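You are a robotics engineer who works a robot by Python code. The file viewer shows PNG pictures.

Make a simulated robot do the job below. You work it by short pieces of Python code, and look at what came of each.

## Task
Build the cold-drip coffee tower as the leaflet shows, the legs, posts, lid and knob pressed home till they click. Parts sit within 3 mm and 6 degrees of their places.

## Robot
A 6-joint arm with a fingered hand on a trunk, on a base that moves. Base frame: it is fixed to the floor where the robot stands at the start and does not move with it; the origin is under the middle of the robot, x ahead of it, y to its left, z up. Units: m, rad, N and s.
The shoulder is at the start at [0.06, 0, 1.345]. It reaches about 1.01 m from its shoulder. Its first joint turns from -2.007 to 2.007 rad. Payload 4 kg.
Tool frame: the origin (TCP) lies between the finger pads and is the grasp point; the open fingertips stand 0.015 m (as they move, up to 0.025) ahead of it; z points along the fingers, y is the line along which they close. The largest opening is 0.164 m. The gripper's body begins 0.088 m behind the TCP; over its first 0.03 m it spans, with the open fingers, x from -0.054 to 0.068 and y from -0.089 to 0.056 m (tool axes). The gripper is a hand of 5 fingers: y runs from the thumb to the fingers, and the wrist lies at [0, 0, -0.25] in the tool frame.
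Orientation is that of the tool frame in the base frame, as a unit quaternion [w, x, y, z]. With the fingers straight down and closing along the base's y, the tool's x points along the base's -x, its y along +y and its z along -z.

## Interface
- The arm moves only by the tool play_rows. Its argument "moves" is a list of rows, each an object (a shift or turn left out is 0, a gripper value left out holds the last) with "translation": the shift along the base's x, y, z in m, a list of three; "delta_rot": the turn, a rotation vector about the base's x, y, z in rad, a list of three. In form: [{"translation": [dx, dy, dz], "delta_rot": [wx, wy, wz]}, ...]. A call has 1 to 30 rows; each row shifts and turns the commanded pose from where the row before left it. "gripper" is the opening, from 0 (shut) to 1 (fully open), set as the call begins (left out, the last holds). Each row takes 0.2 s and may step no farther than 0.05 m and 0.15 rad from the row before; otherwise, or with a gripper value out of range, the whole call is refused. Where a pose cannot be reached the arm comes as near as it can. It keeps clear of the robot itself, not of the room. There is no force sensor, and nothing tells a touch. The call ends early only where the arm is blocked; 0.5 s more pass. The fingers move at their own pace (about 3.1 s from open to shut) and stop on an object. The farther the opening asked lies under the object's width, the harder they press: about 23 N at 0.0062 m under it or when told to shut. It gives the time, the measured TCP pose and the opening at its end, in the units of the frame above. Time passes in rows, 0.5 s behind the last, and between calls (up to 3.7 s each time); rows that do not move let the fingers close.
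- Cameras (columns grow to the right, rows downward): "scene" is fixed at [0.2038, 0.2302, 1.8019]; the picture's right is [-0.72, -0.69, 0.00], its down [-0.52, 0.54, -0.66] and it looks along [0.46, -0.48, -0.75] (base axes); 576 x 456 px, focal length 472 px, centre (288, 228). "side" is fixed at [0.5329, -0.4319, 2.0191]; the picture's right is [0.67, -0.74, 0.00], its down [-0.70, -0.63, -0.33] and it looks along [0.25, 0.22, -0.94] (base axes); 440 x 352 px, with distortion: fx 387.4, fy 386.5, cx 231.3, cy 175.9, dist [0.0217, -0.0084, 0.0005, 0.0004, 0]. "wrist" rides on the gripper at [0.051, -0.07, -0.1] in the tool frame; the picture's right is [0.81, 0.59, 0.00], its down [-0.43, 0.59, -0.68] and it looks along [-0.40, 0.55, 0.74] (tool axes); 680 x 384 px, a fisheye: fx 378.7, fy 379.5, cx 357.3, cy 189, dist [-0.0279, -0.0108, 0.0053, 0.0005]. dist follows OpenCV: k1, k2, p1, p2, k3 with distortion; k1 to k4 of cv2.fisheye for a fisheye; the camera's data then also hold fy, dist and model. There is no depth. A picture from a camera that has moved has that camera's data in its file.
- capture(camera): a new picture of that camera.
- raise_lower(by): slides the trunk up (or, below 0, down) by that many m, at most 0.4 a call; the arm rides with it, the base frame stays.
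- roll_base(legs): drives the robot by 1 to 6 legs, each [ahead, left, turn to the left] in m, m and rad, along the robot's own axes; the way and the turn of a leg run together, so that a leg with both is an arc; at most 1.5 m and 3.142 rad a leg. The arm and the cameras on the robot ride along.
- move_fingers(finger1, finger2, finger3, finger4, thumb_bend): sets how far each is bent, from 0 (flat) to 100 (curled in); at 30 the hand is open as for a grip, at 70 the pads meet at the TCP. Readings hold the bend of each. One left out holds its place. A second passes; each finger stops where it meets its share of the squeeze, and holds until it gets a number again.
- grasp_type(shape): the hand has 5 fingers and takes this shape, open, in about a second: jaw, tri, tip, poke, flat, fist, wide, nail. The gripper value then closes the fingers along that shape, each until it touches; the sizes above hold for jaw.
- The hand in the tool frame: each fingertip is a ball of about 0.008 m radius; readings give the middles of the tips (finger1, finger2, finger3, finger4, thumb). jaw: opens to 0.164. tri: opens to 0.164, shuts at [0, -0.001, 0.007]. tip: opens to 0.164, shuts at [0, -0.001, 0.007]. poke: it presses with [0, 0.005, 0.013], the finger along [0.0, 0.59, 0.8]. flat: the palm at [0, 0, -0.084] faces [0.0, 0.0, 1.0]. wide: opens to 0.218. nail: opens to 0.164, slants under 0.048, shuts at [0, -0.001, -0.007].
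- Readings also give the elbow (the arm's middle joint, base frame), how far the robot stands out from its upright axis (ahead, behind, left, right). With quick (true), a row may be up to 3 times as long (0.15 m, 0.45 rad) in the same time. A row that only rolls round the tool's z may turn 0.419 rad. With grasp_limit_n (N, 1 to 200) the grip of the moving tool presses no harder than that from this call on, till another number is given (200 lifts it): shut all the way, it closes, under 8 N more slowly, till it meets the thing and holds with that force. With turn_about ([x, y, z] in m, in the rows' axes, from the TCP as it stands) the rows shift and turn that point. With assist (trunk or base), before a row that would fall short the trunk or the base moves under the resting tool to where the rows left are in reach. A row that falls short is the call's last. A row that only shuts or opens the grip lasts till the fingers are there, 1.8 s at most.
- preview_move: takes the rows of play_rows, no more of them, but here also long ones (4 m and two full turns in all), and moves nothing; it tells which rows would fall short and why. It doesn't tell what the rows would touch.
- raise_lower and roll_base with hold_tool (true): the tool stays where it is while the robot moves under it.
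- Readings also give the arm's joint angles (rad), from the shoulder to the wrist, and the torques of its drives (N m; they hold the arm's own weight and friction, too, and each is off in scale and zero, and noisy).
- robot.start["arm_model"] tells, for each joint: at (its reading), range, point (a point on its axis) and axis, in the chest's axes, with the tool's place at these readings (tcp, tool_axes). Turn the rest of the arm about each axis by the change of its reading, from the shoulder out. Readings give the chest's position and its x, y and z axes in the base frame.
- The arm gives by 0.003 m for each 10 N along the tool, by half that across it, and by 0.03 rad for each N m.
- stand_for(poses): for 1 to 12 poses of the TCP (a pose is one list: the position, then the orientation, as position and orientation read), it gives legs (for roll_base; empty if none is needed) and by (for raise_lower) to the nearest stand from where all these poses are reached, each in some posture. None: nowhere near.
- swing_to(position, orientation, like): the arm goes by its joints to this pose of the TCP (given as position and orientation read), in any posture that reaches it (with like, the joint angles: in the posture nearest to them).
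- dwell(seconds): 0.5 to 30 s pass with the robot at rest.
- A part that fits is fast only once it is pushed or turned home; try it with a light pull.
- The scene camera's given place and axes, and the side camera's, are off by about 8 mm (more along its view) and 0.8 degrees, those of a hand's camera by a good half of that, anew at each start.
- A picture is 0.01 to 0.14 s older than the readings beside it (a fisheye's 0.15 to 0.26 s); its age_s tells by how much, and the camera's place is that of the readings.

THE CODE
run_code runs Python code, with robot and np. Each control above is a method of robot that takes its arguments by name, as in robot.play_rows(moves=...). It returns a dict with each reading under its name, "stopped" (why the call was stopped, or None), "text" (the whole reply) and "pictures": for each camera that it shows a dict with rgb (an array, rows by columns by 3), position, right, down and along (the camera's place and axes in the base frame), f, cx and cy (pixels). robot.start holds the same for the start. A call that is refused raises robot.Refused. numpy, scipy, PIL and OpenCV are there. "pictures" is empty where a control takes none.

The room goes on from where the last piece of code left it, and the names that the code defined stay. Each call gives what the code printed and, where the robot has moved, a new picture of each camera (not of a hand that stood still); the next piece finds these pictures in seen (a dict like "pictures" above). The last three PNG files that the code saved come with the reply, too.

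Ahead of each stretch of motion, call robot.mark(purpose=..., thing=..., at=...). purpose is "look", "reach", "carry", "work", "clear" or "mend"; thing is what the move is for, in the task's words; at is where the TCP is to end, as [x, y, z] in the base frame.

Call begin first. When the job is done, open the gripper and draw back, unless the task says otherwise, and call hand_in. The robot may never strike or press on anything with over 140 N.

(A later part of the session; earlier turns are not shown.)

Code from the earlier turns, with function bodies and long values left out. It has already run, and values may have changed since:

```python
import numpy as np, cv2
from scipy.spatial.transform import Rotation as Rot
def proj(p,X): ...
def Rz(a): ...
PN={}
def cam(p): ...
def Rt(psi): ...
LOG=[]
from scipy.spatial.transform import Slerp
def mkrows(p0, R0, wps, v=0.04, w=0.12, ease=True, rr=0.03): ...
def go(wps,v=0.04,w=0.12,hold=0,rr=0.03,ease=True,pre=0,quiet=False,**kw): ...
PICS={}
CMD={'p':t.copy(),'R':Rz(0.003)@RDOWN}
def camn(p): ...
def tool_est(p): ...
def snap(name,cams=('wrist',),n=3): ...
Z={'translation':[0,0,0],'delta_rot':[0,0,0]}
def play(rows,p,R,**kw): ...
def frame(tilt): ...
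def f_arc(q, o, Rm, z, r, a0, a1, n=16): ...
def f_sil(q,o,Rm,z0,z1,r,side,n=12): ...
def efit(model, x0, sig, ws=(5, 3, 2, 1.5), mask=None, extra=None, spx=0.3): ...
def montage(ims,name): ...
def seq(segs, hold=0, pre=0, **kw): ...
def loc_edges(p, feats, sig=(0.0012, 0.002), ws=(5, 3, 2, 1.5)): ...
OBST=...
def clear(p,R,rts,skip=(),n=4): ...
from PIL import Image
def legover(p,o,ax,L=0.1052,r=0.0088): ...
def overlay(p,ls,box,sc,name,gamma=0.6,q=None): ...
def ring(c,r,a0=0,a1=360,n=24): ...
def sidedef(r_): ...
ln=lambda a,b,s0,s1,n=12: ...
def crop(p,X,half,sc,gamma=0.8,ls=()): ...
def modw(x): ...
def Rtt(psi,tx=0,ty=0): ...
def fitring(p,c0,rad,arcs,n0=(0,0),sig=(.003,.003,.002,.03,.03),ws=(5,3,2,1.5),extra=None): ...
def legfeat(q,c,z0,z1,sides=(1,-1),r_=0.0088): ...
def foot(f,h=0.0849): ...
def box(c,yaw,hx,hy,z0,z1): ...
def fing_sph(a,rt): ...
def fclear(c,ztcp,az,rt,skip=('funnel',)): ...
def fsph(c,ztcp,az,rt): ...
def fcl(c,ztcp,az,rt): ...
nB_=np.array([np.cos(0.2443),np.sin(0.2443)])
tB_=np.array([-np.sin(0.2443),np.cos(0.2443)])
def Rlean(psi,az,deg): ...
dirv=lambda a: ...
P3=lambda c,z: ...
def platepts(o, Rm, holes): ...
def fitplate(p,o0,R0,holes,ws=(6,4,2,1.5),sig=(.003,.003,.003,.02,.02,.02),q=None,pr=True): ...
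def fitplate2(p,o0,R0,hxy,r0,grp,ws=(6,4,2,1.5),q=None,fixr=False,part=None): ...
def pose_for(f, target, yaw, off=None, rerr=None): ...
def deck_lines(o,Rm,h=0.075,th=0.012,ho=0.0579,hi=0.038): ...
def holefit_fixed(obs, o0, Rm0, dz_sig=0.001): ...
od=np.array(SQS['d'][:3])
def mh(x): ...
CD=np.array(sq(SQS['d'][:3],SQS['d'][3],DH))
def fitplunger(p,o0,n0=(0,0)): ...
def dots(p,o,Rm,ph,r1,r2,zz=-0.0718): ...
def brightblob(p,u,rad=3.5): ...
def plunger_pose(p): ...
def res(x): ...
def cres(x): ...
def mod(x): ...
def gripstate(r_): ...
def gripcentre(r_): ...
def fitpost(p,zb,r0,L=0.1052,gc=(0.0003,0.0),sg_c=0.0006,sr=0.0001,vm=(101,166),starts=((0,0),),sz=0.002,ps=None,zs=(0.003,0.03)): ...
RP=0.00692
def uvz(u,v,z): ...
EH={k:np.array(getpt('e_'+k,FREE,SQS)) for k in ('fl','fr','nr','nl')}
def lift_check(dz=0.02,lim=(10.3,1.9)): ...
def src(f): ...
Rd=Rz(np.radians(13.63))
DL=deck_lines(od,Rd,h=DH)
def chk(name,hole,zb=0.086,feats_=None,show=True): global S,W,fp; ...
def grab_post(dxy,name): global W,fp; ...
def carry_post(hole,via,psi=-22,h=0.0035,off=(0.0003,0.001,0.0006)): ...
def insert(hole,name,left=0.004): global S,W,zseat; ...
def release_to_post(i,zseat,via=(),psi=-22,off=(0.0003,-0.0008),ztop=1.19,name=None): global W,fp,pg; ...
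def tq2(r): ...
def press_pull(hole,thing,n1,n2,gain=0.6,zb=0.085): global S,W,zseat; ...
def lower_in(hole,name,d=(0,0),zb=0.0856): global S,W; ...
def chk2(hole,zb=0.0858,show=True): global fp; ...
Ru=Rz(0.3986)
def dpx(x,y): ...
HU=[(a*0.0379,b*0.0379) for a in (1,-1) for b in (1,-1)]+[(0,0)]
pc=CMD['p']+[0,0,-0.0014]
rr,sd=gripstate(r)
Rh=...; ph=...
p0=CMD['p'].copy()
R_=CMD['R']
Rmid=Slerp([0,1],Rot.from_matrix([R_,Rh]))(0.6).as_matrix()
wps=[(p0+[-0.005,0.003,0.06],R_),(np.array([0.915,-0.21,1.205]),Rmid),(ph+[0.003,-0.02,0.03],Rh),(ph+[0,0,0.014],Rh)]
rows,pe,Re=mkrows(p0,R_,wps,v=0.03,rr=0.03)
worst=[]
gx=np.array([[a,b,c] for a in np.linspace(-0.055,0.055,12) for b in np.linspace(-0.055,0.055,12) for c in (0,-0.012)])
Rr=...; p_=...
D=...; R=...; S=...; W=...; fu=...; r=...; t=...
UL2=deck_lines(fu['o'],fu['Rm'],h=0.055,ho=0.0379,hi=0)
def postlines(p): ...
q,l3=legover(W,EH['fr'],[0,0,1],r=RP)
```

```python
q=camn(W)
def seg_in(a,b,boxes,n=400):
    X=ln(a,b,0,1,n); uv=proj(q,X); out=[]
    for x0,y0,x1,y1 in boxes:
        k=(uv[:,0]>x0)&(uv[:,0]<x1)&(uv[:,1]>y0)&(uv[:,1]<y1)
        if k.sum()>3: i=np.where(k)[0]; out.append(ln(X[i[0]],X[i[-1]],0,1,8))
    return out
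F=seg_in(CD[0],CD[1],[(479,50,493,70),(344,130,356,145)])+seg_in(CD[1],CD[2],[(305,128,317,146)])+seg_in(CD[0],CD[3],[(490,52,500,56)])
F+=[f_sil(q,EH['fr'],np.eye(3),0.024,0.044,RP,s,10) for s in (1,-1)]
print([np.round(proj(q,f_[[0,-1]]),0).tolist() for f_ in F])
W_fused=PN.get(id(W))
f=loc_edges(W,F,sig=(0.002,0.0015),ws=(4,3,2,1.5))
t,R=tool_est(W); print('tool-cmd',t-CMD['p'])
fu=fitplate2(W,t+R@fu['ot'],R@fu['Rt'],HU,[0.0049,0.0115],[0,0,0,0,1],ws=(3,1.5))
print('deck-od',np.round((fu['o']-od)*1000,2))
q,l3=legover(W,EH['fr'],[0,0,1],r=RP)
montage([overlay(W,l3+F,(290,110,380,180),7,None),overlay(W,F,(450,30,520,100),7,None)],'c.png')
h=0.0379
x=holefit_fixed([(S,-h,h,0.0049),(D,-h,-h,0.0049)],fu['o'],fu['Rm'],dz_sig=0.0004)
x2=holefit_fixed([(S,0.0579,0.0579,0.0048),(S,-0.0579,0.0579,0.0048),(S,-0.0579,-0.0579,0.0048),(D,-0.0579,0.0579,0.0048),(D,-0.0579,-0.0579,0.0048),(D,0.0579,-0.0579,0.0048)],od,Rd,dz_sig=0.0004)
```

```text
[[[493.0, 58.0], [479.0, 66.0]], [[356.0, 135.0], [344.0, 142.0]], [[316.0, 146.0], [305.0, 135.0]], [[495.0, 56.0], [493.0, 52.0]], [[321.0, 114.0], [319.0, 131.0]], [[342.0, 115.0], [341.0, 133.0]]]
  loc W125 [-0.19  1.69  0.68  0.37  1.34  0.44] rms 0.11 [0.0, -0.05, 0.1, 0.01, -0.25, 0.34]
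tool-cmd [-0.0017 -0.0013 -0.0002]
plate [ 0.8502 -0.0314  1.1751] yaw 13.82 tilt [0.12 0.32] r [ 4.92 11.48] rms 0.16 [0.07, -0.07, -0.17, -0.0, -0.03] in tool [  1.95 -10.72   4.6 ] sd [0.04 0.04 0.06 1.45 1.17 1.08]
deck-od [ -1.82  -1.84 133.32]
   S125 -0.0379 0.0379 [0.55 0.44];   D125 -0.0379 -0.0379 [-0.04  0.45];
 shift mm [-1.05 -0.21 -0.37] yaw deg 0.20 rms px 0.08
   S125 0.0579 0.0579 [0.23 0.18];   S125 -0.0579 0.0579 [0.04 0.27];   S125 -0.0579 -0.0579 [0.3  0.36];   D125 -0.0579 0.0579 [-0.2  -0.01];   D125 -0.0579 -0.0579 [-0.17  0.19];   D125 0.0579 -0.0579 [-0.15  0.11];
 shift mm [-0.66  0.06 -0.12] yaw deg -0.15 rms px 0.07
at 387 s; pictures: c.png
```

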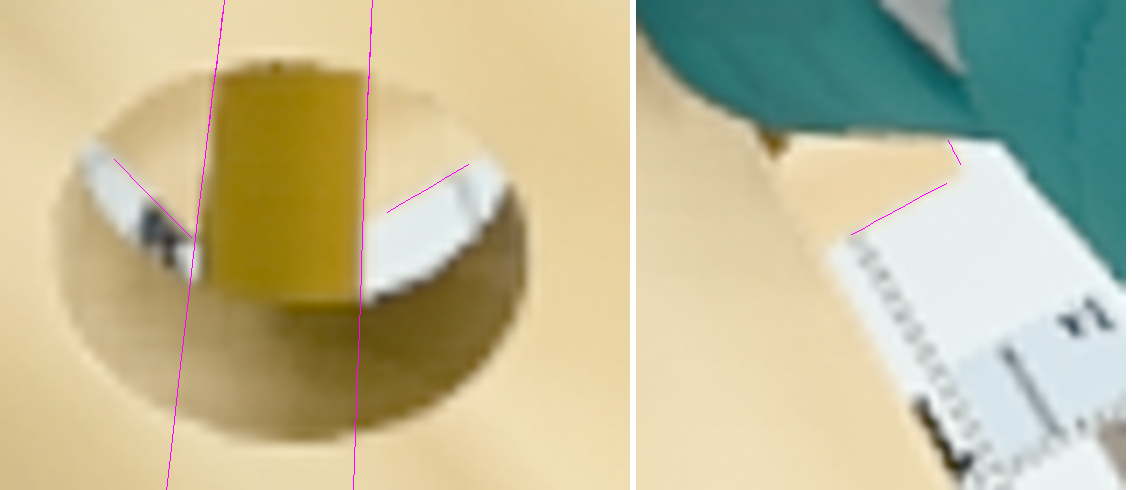

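```python
p0=CMD['p'].copy(); t0=tq2(LOG[-1]); Rn=Rz(np.radians(-0.3))@CMD['R']
d=np.array([0.0019,0.0017,0])
r=go([(p0+d+[0,0,-0.0015],Rn),(p0+d+[0,0,-0.0115],Rn)],v=0.003,rr=0.0005); sidedef(r)
if tq2(r)-t0<1.6:
    r=go([(p0+d+[0,0,-0.0172],Rn)],v=0.003,hold=2); sidedef(r)
else: r=play([Z],CMD['p'],Rn)
W,S,D=snap('126',('wrist','scene','side'))
t,R=tool_est(W)
fu=fitplate2(W,t+R@fu['ot'],R@fu['Rt'],HU,[0.0049,0.0115],[0,0,0,0,1],ws=(5,3,1.5))
print(fu['t']-CMD['p'])
ut=np.array([*od[:2],1.159]); UL3=deck_lines(ut,Rd,h=0.055,ho=0.0379,hi=0)
montage([crop(S,ut-[0,0,0.03],45,7,ls=UL3),crop(D,ut-[0,0,0.03],40,8,ls=UL3)],'a.png')
```

```text
t 388.7 cmd [ 0.8645 -0.0277  1.1685] read-cmd [-1.   1.  -0.7] rot [-3.5  2.3 -1.3] gap 0.1108
   bend [43.0, 44.0, 44.0, 43.0, 42.0] tq [-0.58, -24.86, -0.07, -9.74, 0.0, -0.02, -0.1] q [-0.548, 0.663, 0.0, 1.459, -0.007, 1.009, 0.314] chest [0.2776, -0.3459, 1.3444]
   r [63.5 60.5 60.9 62.5 69.3] side [-0.6  2.2 -0.9  1.6 -0.6] z [6.2 6.4 6.9 5.7 6.1]
t 389.9 cmd [ 0.8645 -0.0277  1.1628] read-cmd [-1.6  1.8  0.6] rot [ 2.1  2.9 -1.3] gap 0.1108
   bend [43.0, 44.0, 44.0, 43.0, 42.0] tq [-0.85, -21.66, 0.05, -9.11, 0.0, 0.15, -0.08] q [-0.548, 0.672, 0.0, 1.457, -0.005, 1.0, 0.312] chest [0.2772, -0.3462, 1.3445]
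   r [64.5 60.5 59.6 62.5 70.2] side [-1.7  2.2 -1.3  1.6  0.5] z [5.7 6.4 6.6 5.7 6. ]
   snap 126 cam-cmd [-1.4  0.2  1.4] rot [-1.9  1.8 -5.5]
plate [ 0.8519 -0.0274  1.1591] yaw 13.28 tilt [0.2  0.13] r [ 4.95 11.51] rms 0.17 [0.01, -0.07, -0.06, 0.14, -0.01] in tool [  2.   -11.     4.58] sd [0.04 0.04 0.06 1.41 1.26 1.06]
[-0.0015  0.001   0.001 ]
at 390 s; pictures: scene, wrist, side, a.png
```

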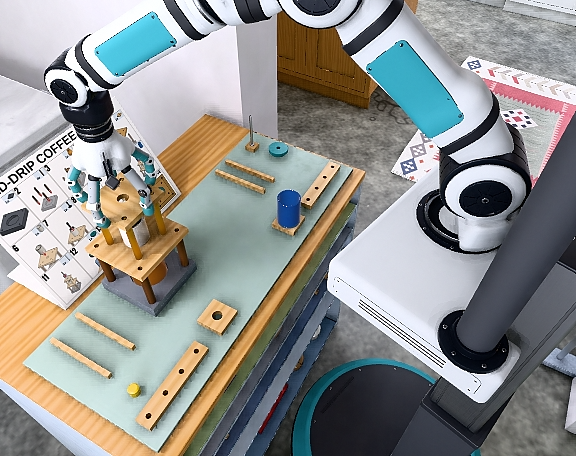

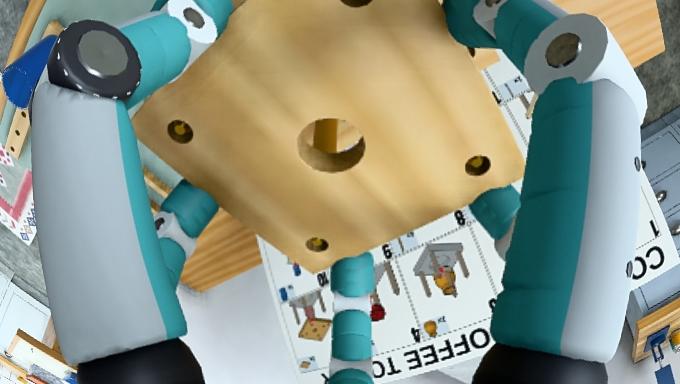

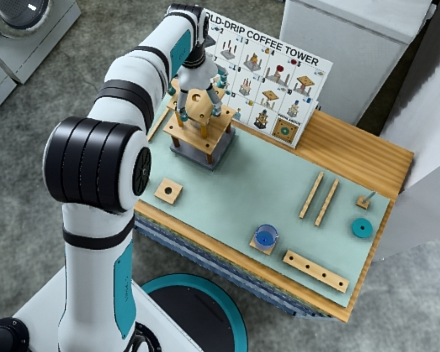

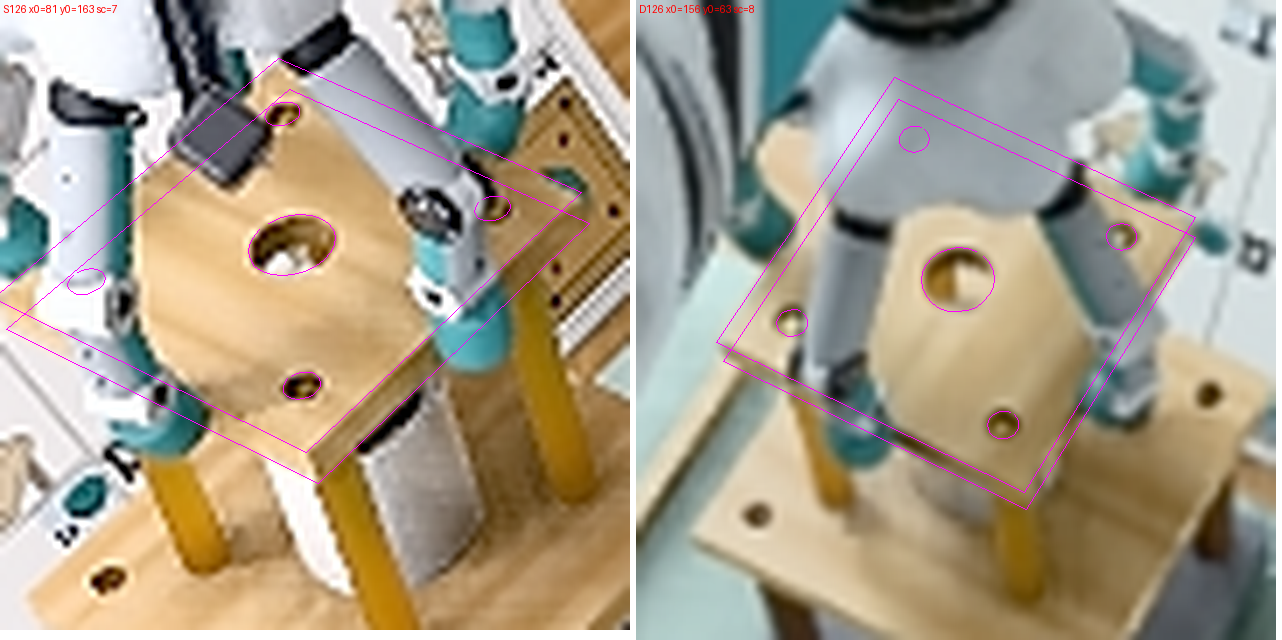

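```python
tk=np.array([0.7394,-0.3755])
TL=[ring([*tk,0.984],0.028),ring([*tk,0.904],0.028)]
montage([crop(PICS[k],[*tk,0.945],85,3,ls=TL) for k in ('W98','W104')],'a.png')
montage([crop(PICS['S126'],[*tk,0.945],35,8,ls=TL),crop(PICS['D126'],[*tk,0.945],25,11,ls=TL)],'b.png')
# leaflet, rectified from a near wrist picture
def rectify(p,v0,v1,z0,z1,res=0.0003):
    q=camn(p) if p.get('model')=='fisheye' else cam(p)
    vs=np.arange(v0,v1,-res); zs=np.arange(z1,z0,-res*0.868); V,Zz=np.meshgrid(vs,zs); U=0.935+(Zz-0.88)*0.573
    X=np.stack([nB_[0]*U+tB_[0]*V,nB_[1]*U+tB_[1]*V,Zz],-1).reshape(-1,3); uv=proj(q,X).reshape(*V.shape,2).astype(np.float32)
    return Image.fromarray(np.uint8(np.clip(cv2.remap(np.float32(p['rgb']),uv[...,0],uv[...,1],cv2.INTER_CUBIC),0,255)))
rectify(PICS['W105'],-0.27,-0.52,0.875,1.06,0.00022).save('c.png')
```

```text
at 390 s; pictures: a.png, b.png, c.png
```

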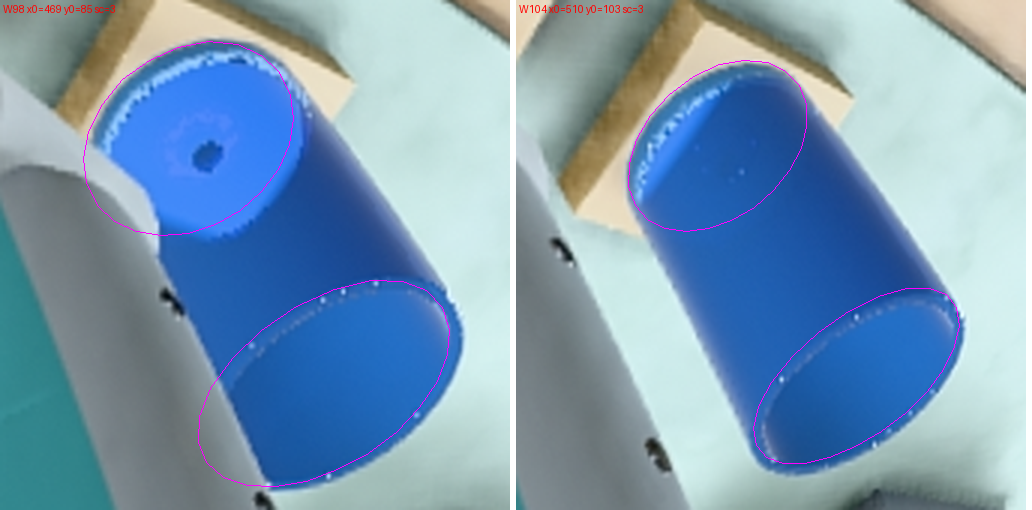

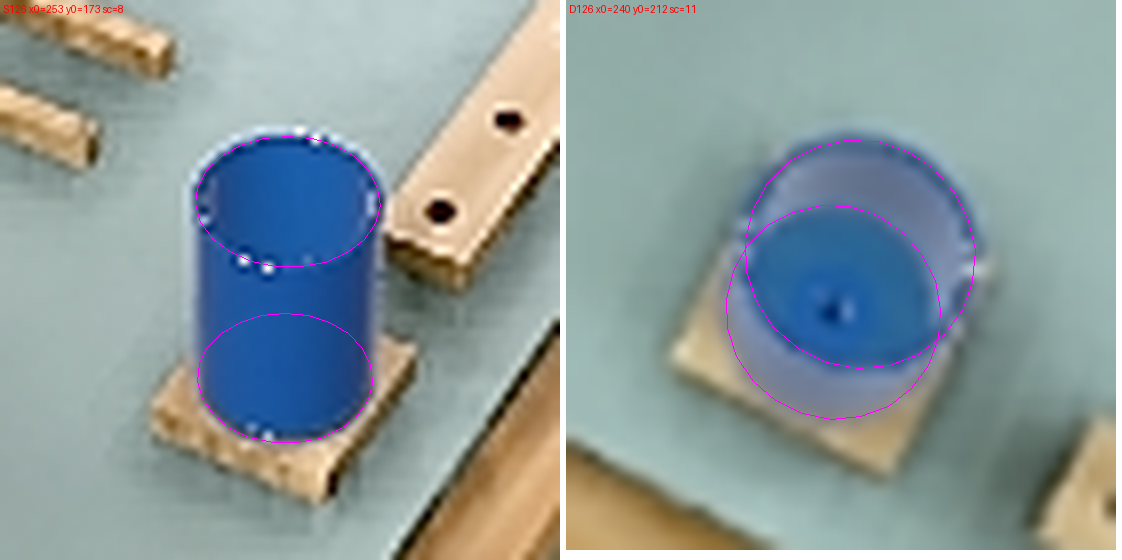

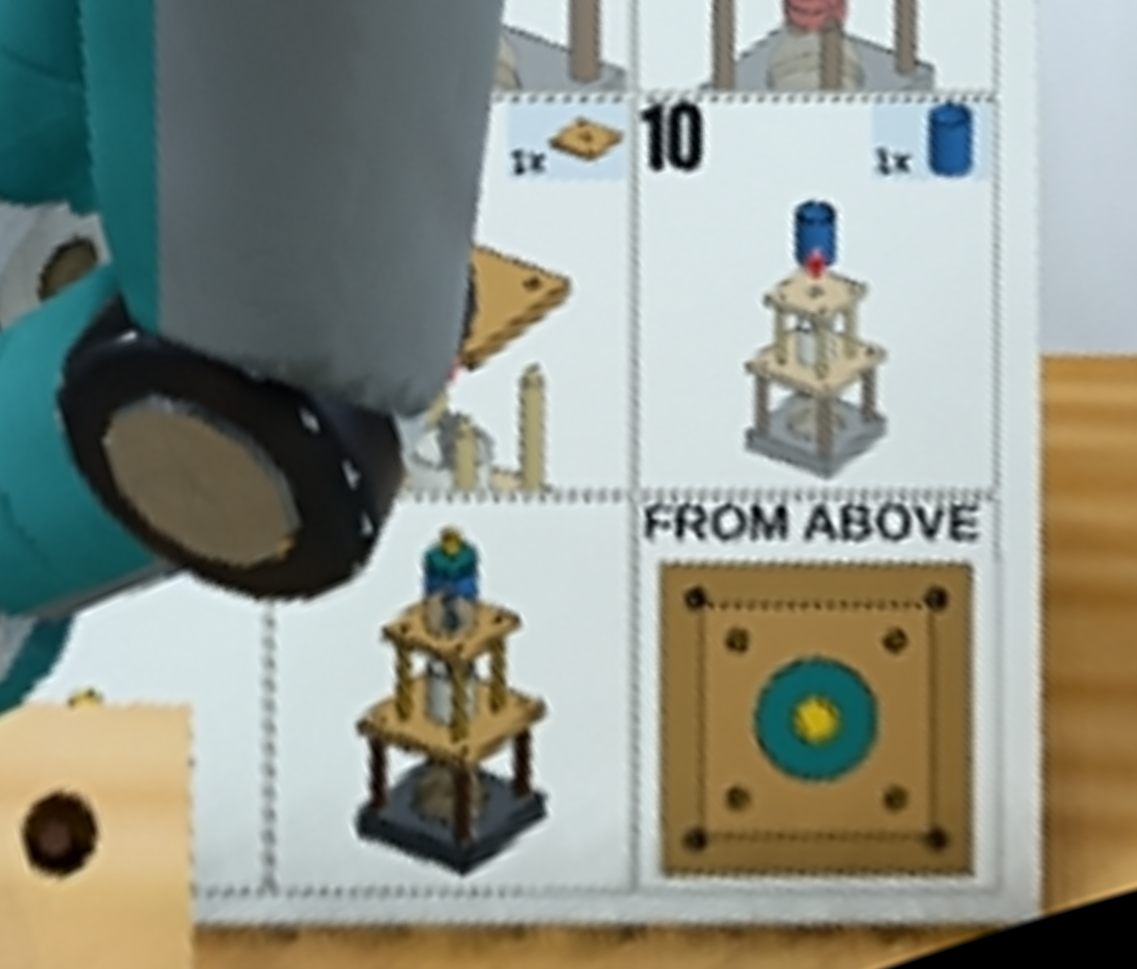

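```python
def cellX(v,z): u=0.935+(z-0.88)*0.573; return uvz(u,v,z)
cells={'11':-0.125,'12':-0.205,'13':-0.287}
for cn,vc in cells.items():
    cand=[]
    for k,p in PICS.items():
        if not k.startswith('W') or k.startswith('WW'): continue
        q=camn(p); X=cellX(vc,0.93); d_=X-np.array(q['position']); 
        if d_@np.array(q['along'])<0: continue
        uv=proj(q,X)[0]
        if 25<uv[0]<655 and 25<uv[1]<360:
            im=np.asarray(rectify(p,vc+0.04,vc-0.04,0.888,0.968,0.001)).astype(float)
            white=((im.min(2)>150)&(np.ptp(im,axis=2)<30)).mean()
            cand.append((np.linalg.norm(d_)/max(white,0.01)**2,k))
    cand.sort(); print(cn,[(k,round(s,2)) for s,k in cand[:5]])
    montage([rectify(PICS[k],vc+0.045,vc-0.045,0.883,0.975,0.0002) for s,k in cand[:3]],{'11':'a.png','12':'b.png','13':'c.png'}[cn])
```

```text
11 [('W17', np.float64(0.35)), ('W19', np.float64(0.36)), ('W18', np.float64(0.37)), ('W17b', np.float64(0.37)), ('W30', np.float64(0.47))]
12 [('W3', np.float64(0.6)), ('W29', np.float64(0.68)), ('W28', np.float64(0.69)), ('W14', np.float64(0.71)), ('W13', np.float64(0.74))]
13 [('W14', np.float64(0.52)), ('W29', np.float64(0.53)), ('W28', np.float64(0.53)), ('W13', np.float64(0.53)), ('W2', np.float64(0.74))]
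at 390 s; pictures: a.png, b.png, c.png
```

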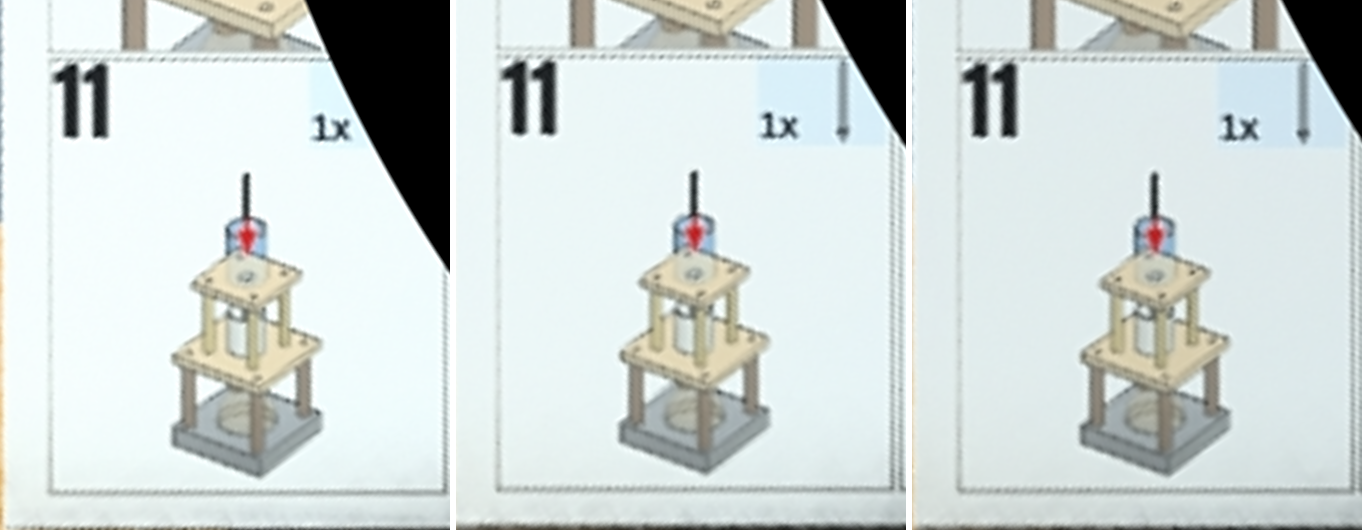

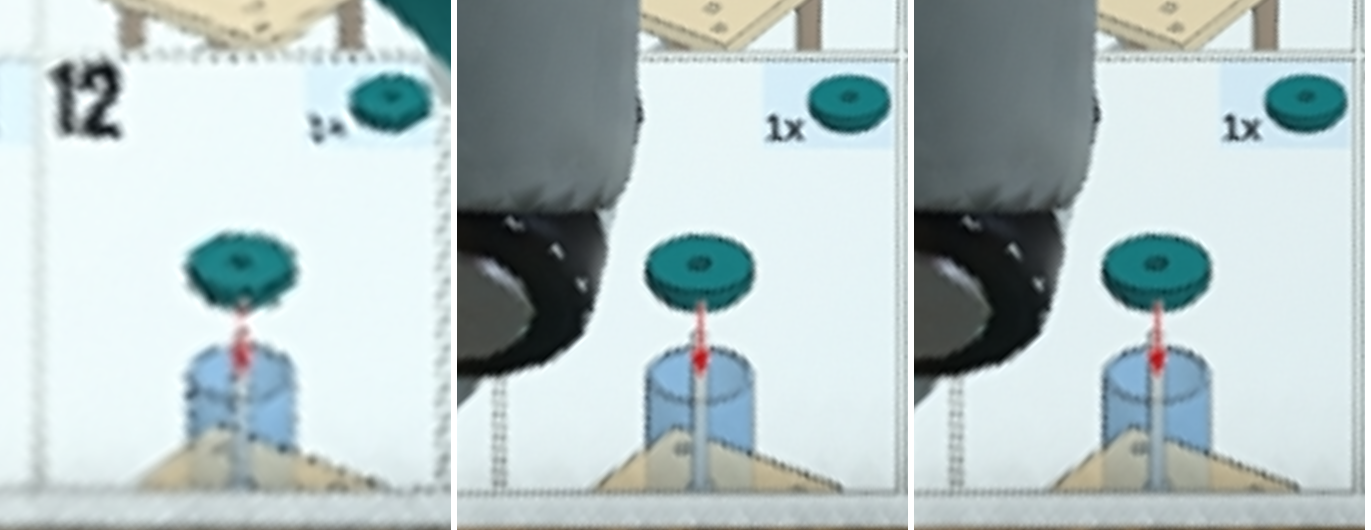

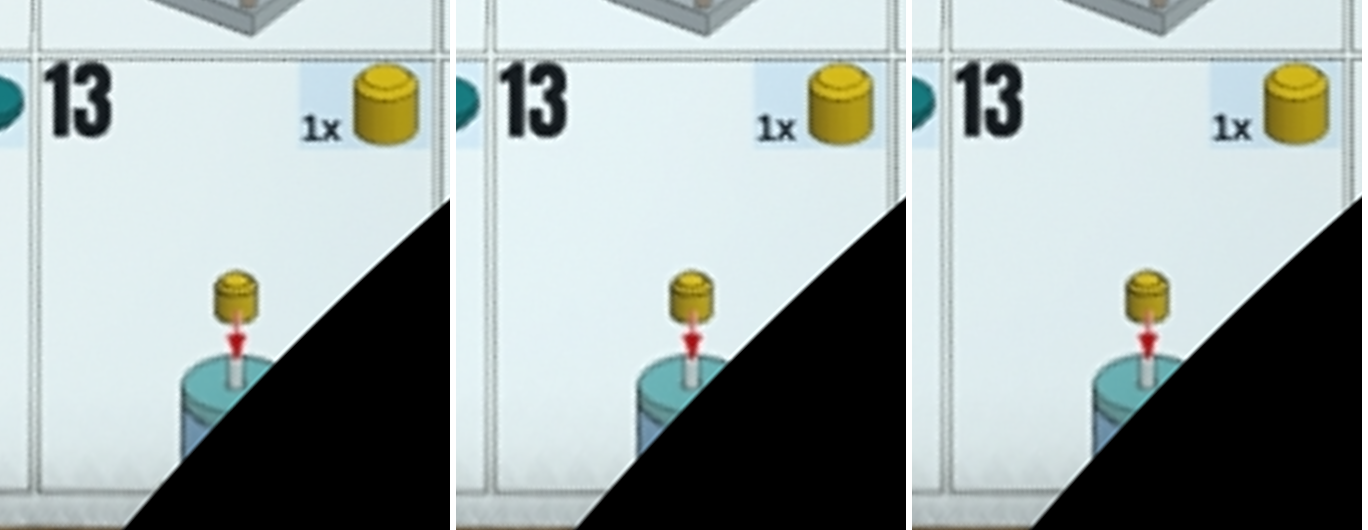

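```python
OBST['udeck']=box(od,np.radians(13.63),0.055,0.055,1.147,1.159)
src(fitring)
p0=CMD['p'].copy(); R_=CMD['R']; ztop=1.192
Rg=Rt(-13); pgt=np.array([0.7403+0.0008,-0.375-0.001,0.9735])
wps=[(np.array([0.815,-0.17,1.19]),Rt(-52)),(np.array([pgt[0],pgt[1]+0.01,1.08]),Rg),(pgt+[0,0,0.042],Rg)]
def pathclear(p0,R0,wps,rt,skip=('mat',),**kw):
    rows,pe,Re=mkrows(np.array(p0),R0,wps,**kw); p_=np.array(p0); Rr=R0; worst=[]
    for rw in rows:
        p_=p_+rw['translation']; Rr=Rot.from_rotvec(rw['delta_rot']).as_matrix()@Rr; worst.append(clear(p_,Rr,[rt]*5,n=1,skip=skip)[0])
    return worst
w1=pathclear([*p0[:2],ztop],R_,wps,0.078,v=0.042,rr=0.04); w2=pathclear([*p0[:2],ztop],R_,wps,0.044,v=0.042,rr=0.04); print(w1,w2)
if min(w[1] for w in w1+w2)>8:
    robot.mark(purpose='clear',thing='small deck',at=[float(p0[0]),float(p0[1]),ztop])
    r=seq([([(np.array([*p0[:2],ztop]),R_)],dict(v=0.015))],pre=4,gripper=0.645); sidedef(r)
    robot.mark(purpose='reach',thing='tank',at=[float(x) for x in pgt])
    r=go(wps,v=0.042,rr=0.04,hold=2,gripper=0.33,grasp_limit_n=12); sidedef(r)
    W,S,D=snap('127',('wrist','scene','side'))
    overlay(W,[ring([0.7403,-0.375,0.9855],0.029),ring([0.7403,-0.375,0.904],0.029)],(0,0,680,384),2,'a.png',gamma=0.9)
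    montage([crop(S,ut-[0,0,0.03],45,7,ls=UL3),crop(D,ut-[0,0,0.03],40,8,ls=UL3)],'b.png')
```

```text
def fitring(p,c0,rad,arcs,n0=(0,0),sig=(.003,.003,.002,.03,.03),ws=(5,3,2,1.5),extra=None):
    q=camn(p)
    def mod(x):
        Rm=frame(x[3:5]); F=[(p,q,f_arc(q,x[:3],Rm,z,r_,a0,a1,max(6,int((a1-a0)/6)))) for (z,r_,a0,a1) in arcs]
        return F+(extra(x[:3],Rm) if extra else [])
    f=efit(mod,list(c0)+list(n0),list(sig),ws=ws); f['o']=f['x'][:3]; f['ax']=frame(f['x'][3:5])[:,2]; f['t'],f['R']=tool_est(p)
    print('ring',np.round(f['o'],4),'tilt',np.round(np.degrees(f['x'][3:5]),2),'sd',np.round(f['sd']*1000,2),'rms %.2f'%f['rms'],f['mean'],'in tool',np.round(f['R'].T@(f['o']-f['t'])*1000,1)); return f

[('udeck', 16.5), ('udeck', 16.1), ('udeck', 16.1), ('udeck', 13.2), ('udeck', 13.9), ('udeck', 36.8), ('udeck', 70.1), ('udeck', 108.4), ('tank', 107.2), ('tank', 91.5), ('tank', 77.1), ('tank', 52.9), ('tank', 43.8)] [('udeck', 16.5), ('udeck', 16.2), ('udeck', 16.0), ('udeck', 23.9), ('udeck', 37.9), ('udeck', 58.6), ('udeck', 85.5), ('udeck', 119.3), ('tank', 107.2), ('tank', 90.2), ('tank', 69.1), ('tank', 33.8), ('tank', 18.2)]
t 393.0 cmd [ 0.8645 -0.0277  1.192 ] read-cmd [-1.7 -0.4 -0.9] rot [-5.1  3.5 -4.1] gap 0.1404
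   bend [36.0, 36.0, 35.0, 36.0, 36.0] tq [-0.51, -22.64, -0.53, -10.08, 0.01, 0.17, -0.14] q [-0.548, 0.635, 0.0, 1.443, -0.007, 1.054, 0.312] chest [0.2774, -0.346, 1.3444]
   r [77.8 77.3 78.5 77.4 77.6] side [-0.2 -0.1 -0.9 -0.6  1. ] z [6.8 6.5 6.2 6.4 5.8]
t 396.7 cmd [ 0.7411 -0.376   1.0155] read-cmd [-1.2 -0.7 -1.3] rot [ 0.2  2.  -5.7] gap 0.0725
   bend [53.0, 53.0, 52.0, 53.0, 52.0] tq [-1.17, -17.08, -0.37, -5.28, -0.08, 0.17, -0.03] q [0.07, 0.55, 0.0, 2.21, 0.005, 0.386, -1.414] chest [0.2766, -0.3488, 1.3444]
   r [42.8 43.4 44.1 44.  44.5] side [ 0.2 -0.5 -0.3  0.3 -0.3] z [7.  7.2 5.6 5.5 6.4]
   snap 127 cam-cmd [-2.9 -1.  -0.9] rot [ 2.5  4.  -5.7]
at 397 s; pictures: scene, wrist, side, a.png, b.png
```

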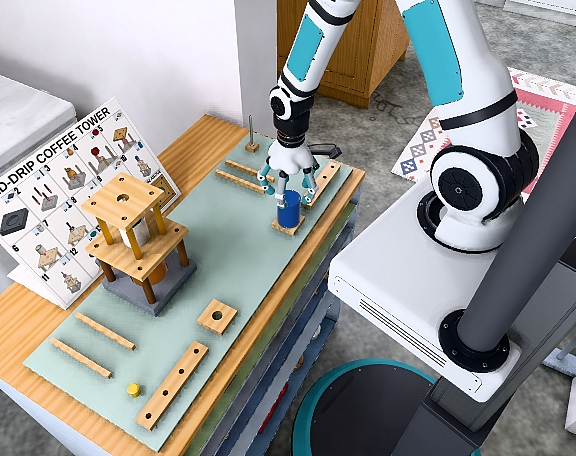

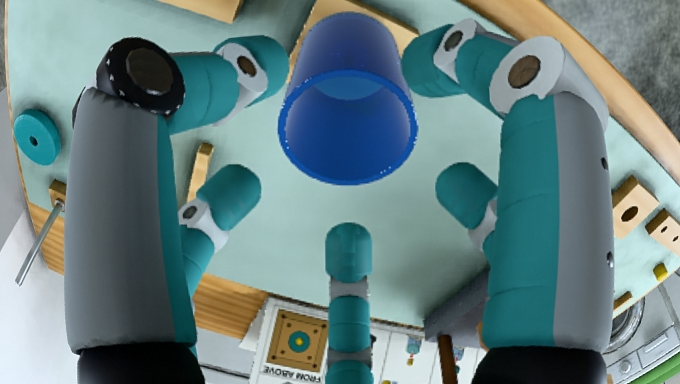

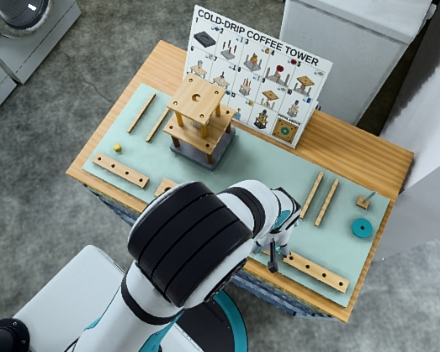

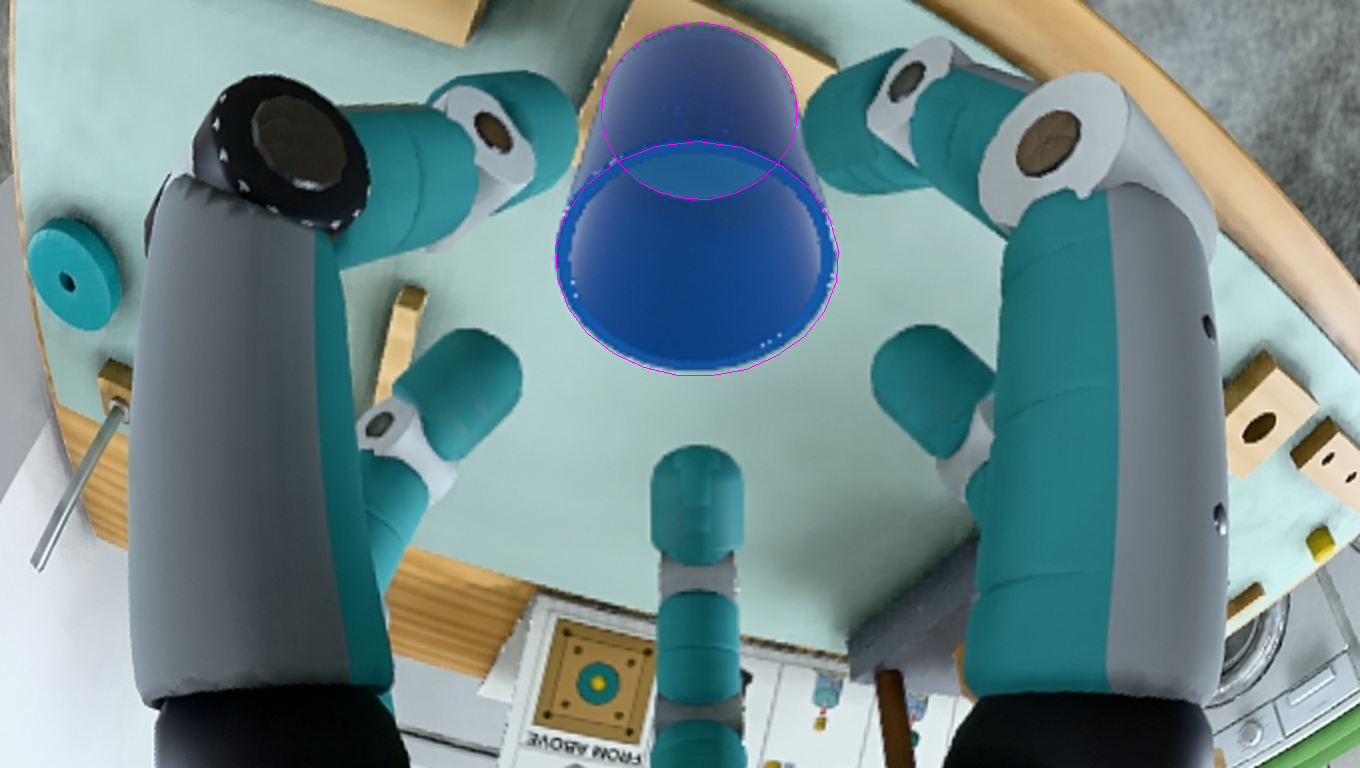

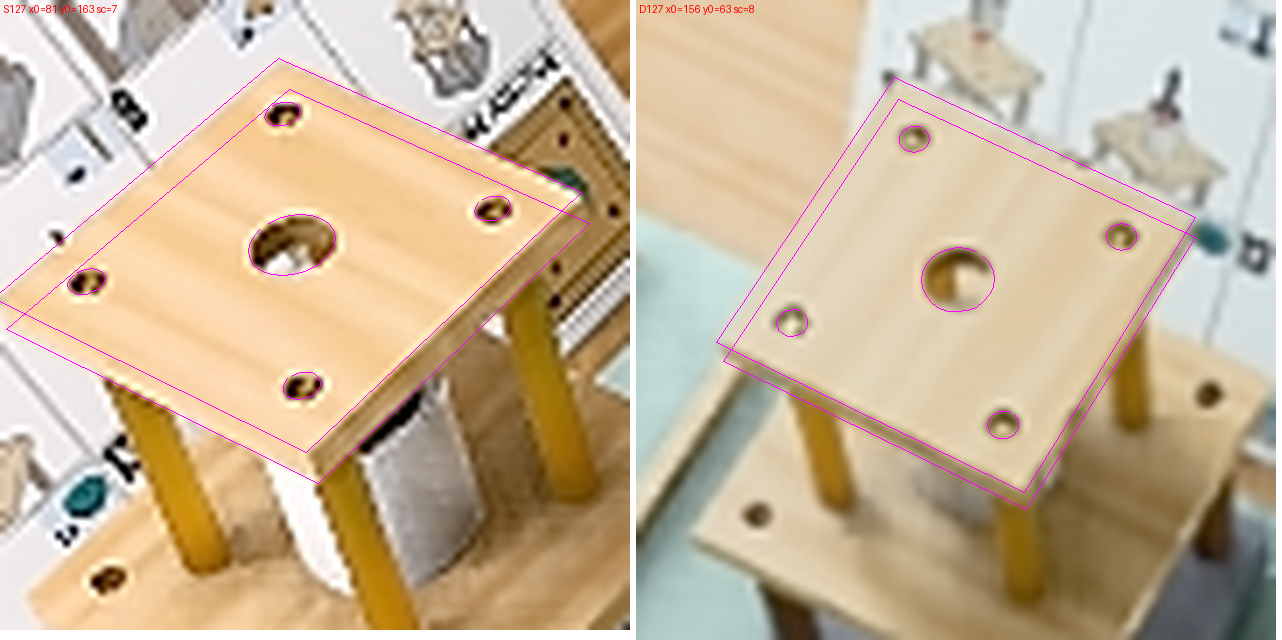

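```python
def tankfeats(p,q,o,Rm,r,H):
    return [(p,q,f_arc(q,o,Rm,H,r,85,275,40)),(p,q,f_arc(q,o,Rm,0,r,-65,65,24))]+[(p,q,f_sil(q,o,Rm,0.005,H-0.005,r,s,16)) for s in (1,-1)]
q=camn(W)
def mod(x):
    o=np.array([x[0],x[1],x[2]]); return tankfeats(W,q,o,np.eye(3),x[3],x[4])+[(W,q,f_arc(q,o,np.eye(3),x[4],x[5],-70,70,20),0.3)]
ft=efit(mod,[0.7403,-0.375,0.904,0.029,0.081,0.026],[.003,.003,.0005,.001,.003,.001]); print(ft['x'],ft['sd'],ft['rms'],ft['mean'])
t,R=tool_est(W); print(t-CMD['p'],R.T@(np.array([*ft['x'][:2],ft['x'][2]+ft['x'][4]])-t))
x=ft['x']; overlay(W,[ring(x[:3],x[3],n=60),ring([*x[:2],x[2]+x[4]],x[3],n=60),ring([*x[:2],x[2]+x[4]],x[5],n=60)],(260,0,440,200),5,'a.png',gamma=0.7)
# check with the fixed cameras (earlier, unobstructed)
ls=[ring(x[:3],x[3],n=60),ring([*x[:2],x[2]+x[4]],x[3],n=60)]
montage([crop(PICS['S126'],[*tk,0.945],30,9,ls=ls),crop(PICS['D126'],[*tk,0.945],22,12,ls=ls)],'b.png')
```

```text
[ 0.7406 -0.3751  0.904   0.029   0.0796  0.0259] [0.0002 0.0002 0.0005 0.0001 0.0003 0.0001] 0.20114938761834542 [0.01, 0.0, 0.09, 0.02, -0.09]
[-0.0021 -0.0009 -0.0011] [-0.0012  0.002   0.0308]
at 397 s; pictures: a.png, b.png
```

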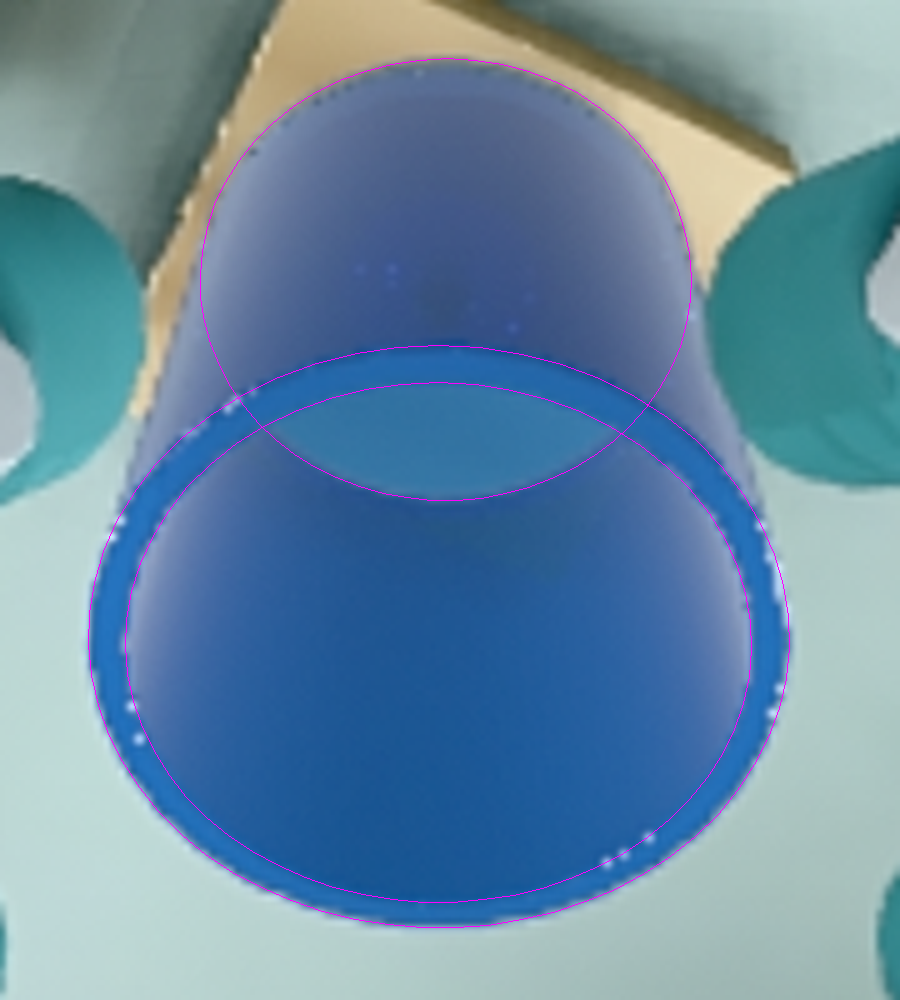

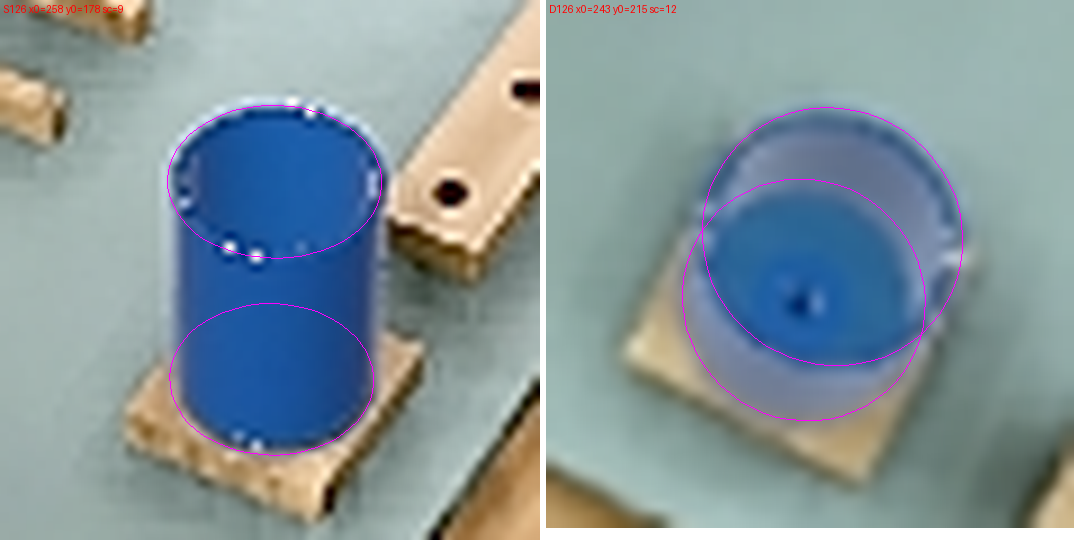

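```python
TR,TH=0.029,0.0798
pc=np.array([0.7406+0.0017,-0.3751+0.0005,0.9738])
r=go([(pc+[0,0,0.025],CMD['R']),(pc,CMD['R'])],v=0.012,rr=0.005)
r=play([Z]*5,pc,CMD['R'],gripper=0,grasp_limit_n=12); sidedef(r); print(gripcentre(r))
rr,sd=gripstate(r)
if rr.min()>31 and rr.max()<39:
    robot.mark(purpose='carry',thing='tank',at=[float(od[0]),float(od[1]),1.229])
    r=go([(pc+[0,0,0.03],CMD['R'])],v=0.007,hold=2); sidedef(r)
W,S,D=snap('128',('wrist','scene','side'))
def fittank(p,o0,sig=(.003,.003,.003,.02,.02),sil=(0.004,0.035)):
    q=camn(p)
    def mod(x):
        o=x[:3]; Rm=frame(x[3:5])
        return [(p,q,f_arc(q,o,Rm,TH,TR,85,275,40)),(p,q,f_arc(q,o,Rm,0,TR,-60,60,24)),(p,q,f_arc(q,o,Rm,TH,0.0259,-70,70,20),0.3)]
    f=efit(mod,list(o0)+[0,0],list(sig),ws=(6,4,2,1.5)); f['o']=f['x'][:3]; f['Rm']=frame(f['x'][3:5]); f['ax']=f['Rm'][:,2]; f['t'],f['R']=tool_est(p); f['ot']=f['R'].T@(f['o']-f['t']); f['axt']=f['R'].T@f['ax']
    print('tank foot',np.round(f['o'],4),'tilt',np.round(np.degrees(f['ax'][:2]),2),'in tool',np.round(f['ot']*1000,2),'rms %.2f'%f['rms'],f['mean'],'sd',np.round(f['sd']*1000,2)); return f
t,R=tool_est(W); ft=fittank(W,t+[0,0,-0.0695])
def tanklines(f): return [f['o']+ring([0,0,z],r_,n=60)@f['Rm'].T for z,r_ in ((0,TR),(TH,TR),(TH,0.0259))]
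overlay(W,tanklines(ft),(200,0,500,260),4,'a.png',gamma=0.8)
montage([crop(S,ft['o'],30,9,ls=tanklines(ft)),crop(S,ft['o'],30,9)],'b.png')
```

```text
t 398.0 cmd [ 0.7423 -0.3746  0.9738] read-cmd [-0.9 -0.1 -1.8] rot [ 0.2  2.  -5.7] gap 0.0725
   bend [53.0, 53.0, 52.0, 53.0, 52.0] tq [-0.67, -18.98, -0.29, -4.35, -0.05, 0.0, -0.07] q [0.066, 0.665, 0.0, 2.173, 0.007, 0.305, -1.41] chest [0.2769, -0.3488, 1.3444]
t 400.0 cmd [ 0.7423 -0.3746  0.9738] read-cmd [-1.2 -0.2 -1.7] rot [ 0.2  2.  -5.7] gap 0.0514
   bend [58.0, 58.0, 58.0, 58.0, 57.0] tq [-0.85, -18.98, -0.26, -4.51, -0.04, 0.08, -0.07] q [0.066, 0.665, 0.0, 2.175, 0.003, 0.305, -1.408] chest [0.2768, -0.3488, 1.3444]
   r [32.7 33.4 33.9 33.6 32.9] side [ 0.3 -0.1  0.5 -0.5 -0.2] z [5.1 5.8 5.4 6.  6.5]
[-0.0004  0.0004]
t 401.7 cmd [ 0.7423 -0.3746  1.0038] read-cmd [-0.5  0.6 -0.4] rot [ 0.2  2.  -5.7] gap 0.0524
   bend [58.0, 58.0, 58.0, 58.0, 57.0] tq [-0.83, -17.78, -0.23, -5.4, 0.02, 0.1, -0.09] q [0.066, 0.581, 0.0, 2.196, 0.005, 0.368, -1.41] chest [0.2768, -0.3488, 1.3444]
   r [32.7 34.1 33.9 33.6 32.9] side [ 0.3 -0.   0.5 -0.5 -0.2] z [5.1 6.4 5.4 6.  6.5]
   snap 128 cam-cmd [-0.7 -1.6  0.8] rot [ 1.7  4.4 -4.7]
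tank foot [ 0.7412 -0.3754  0.9351] tilt [-0.23 -0.3 ] in tool [ 0.2  -0.39 68.88] rms 0.17 [0.01, 0.05, 0.18] sd [0.07 0.07 0.07 1.55 1.43]
at 402 s; pictures: scene, wrist, side, a.png, b.png
```

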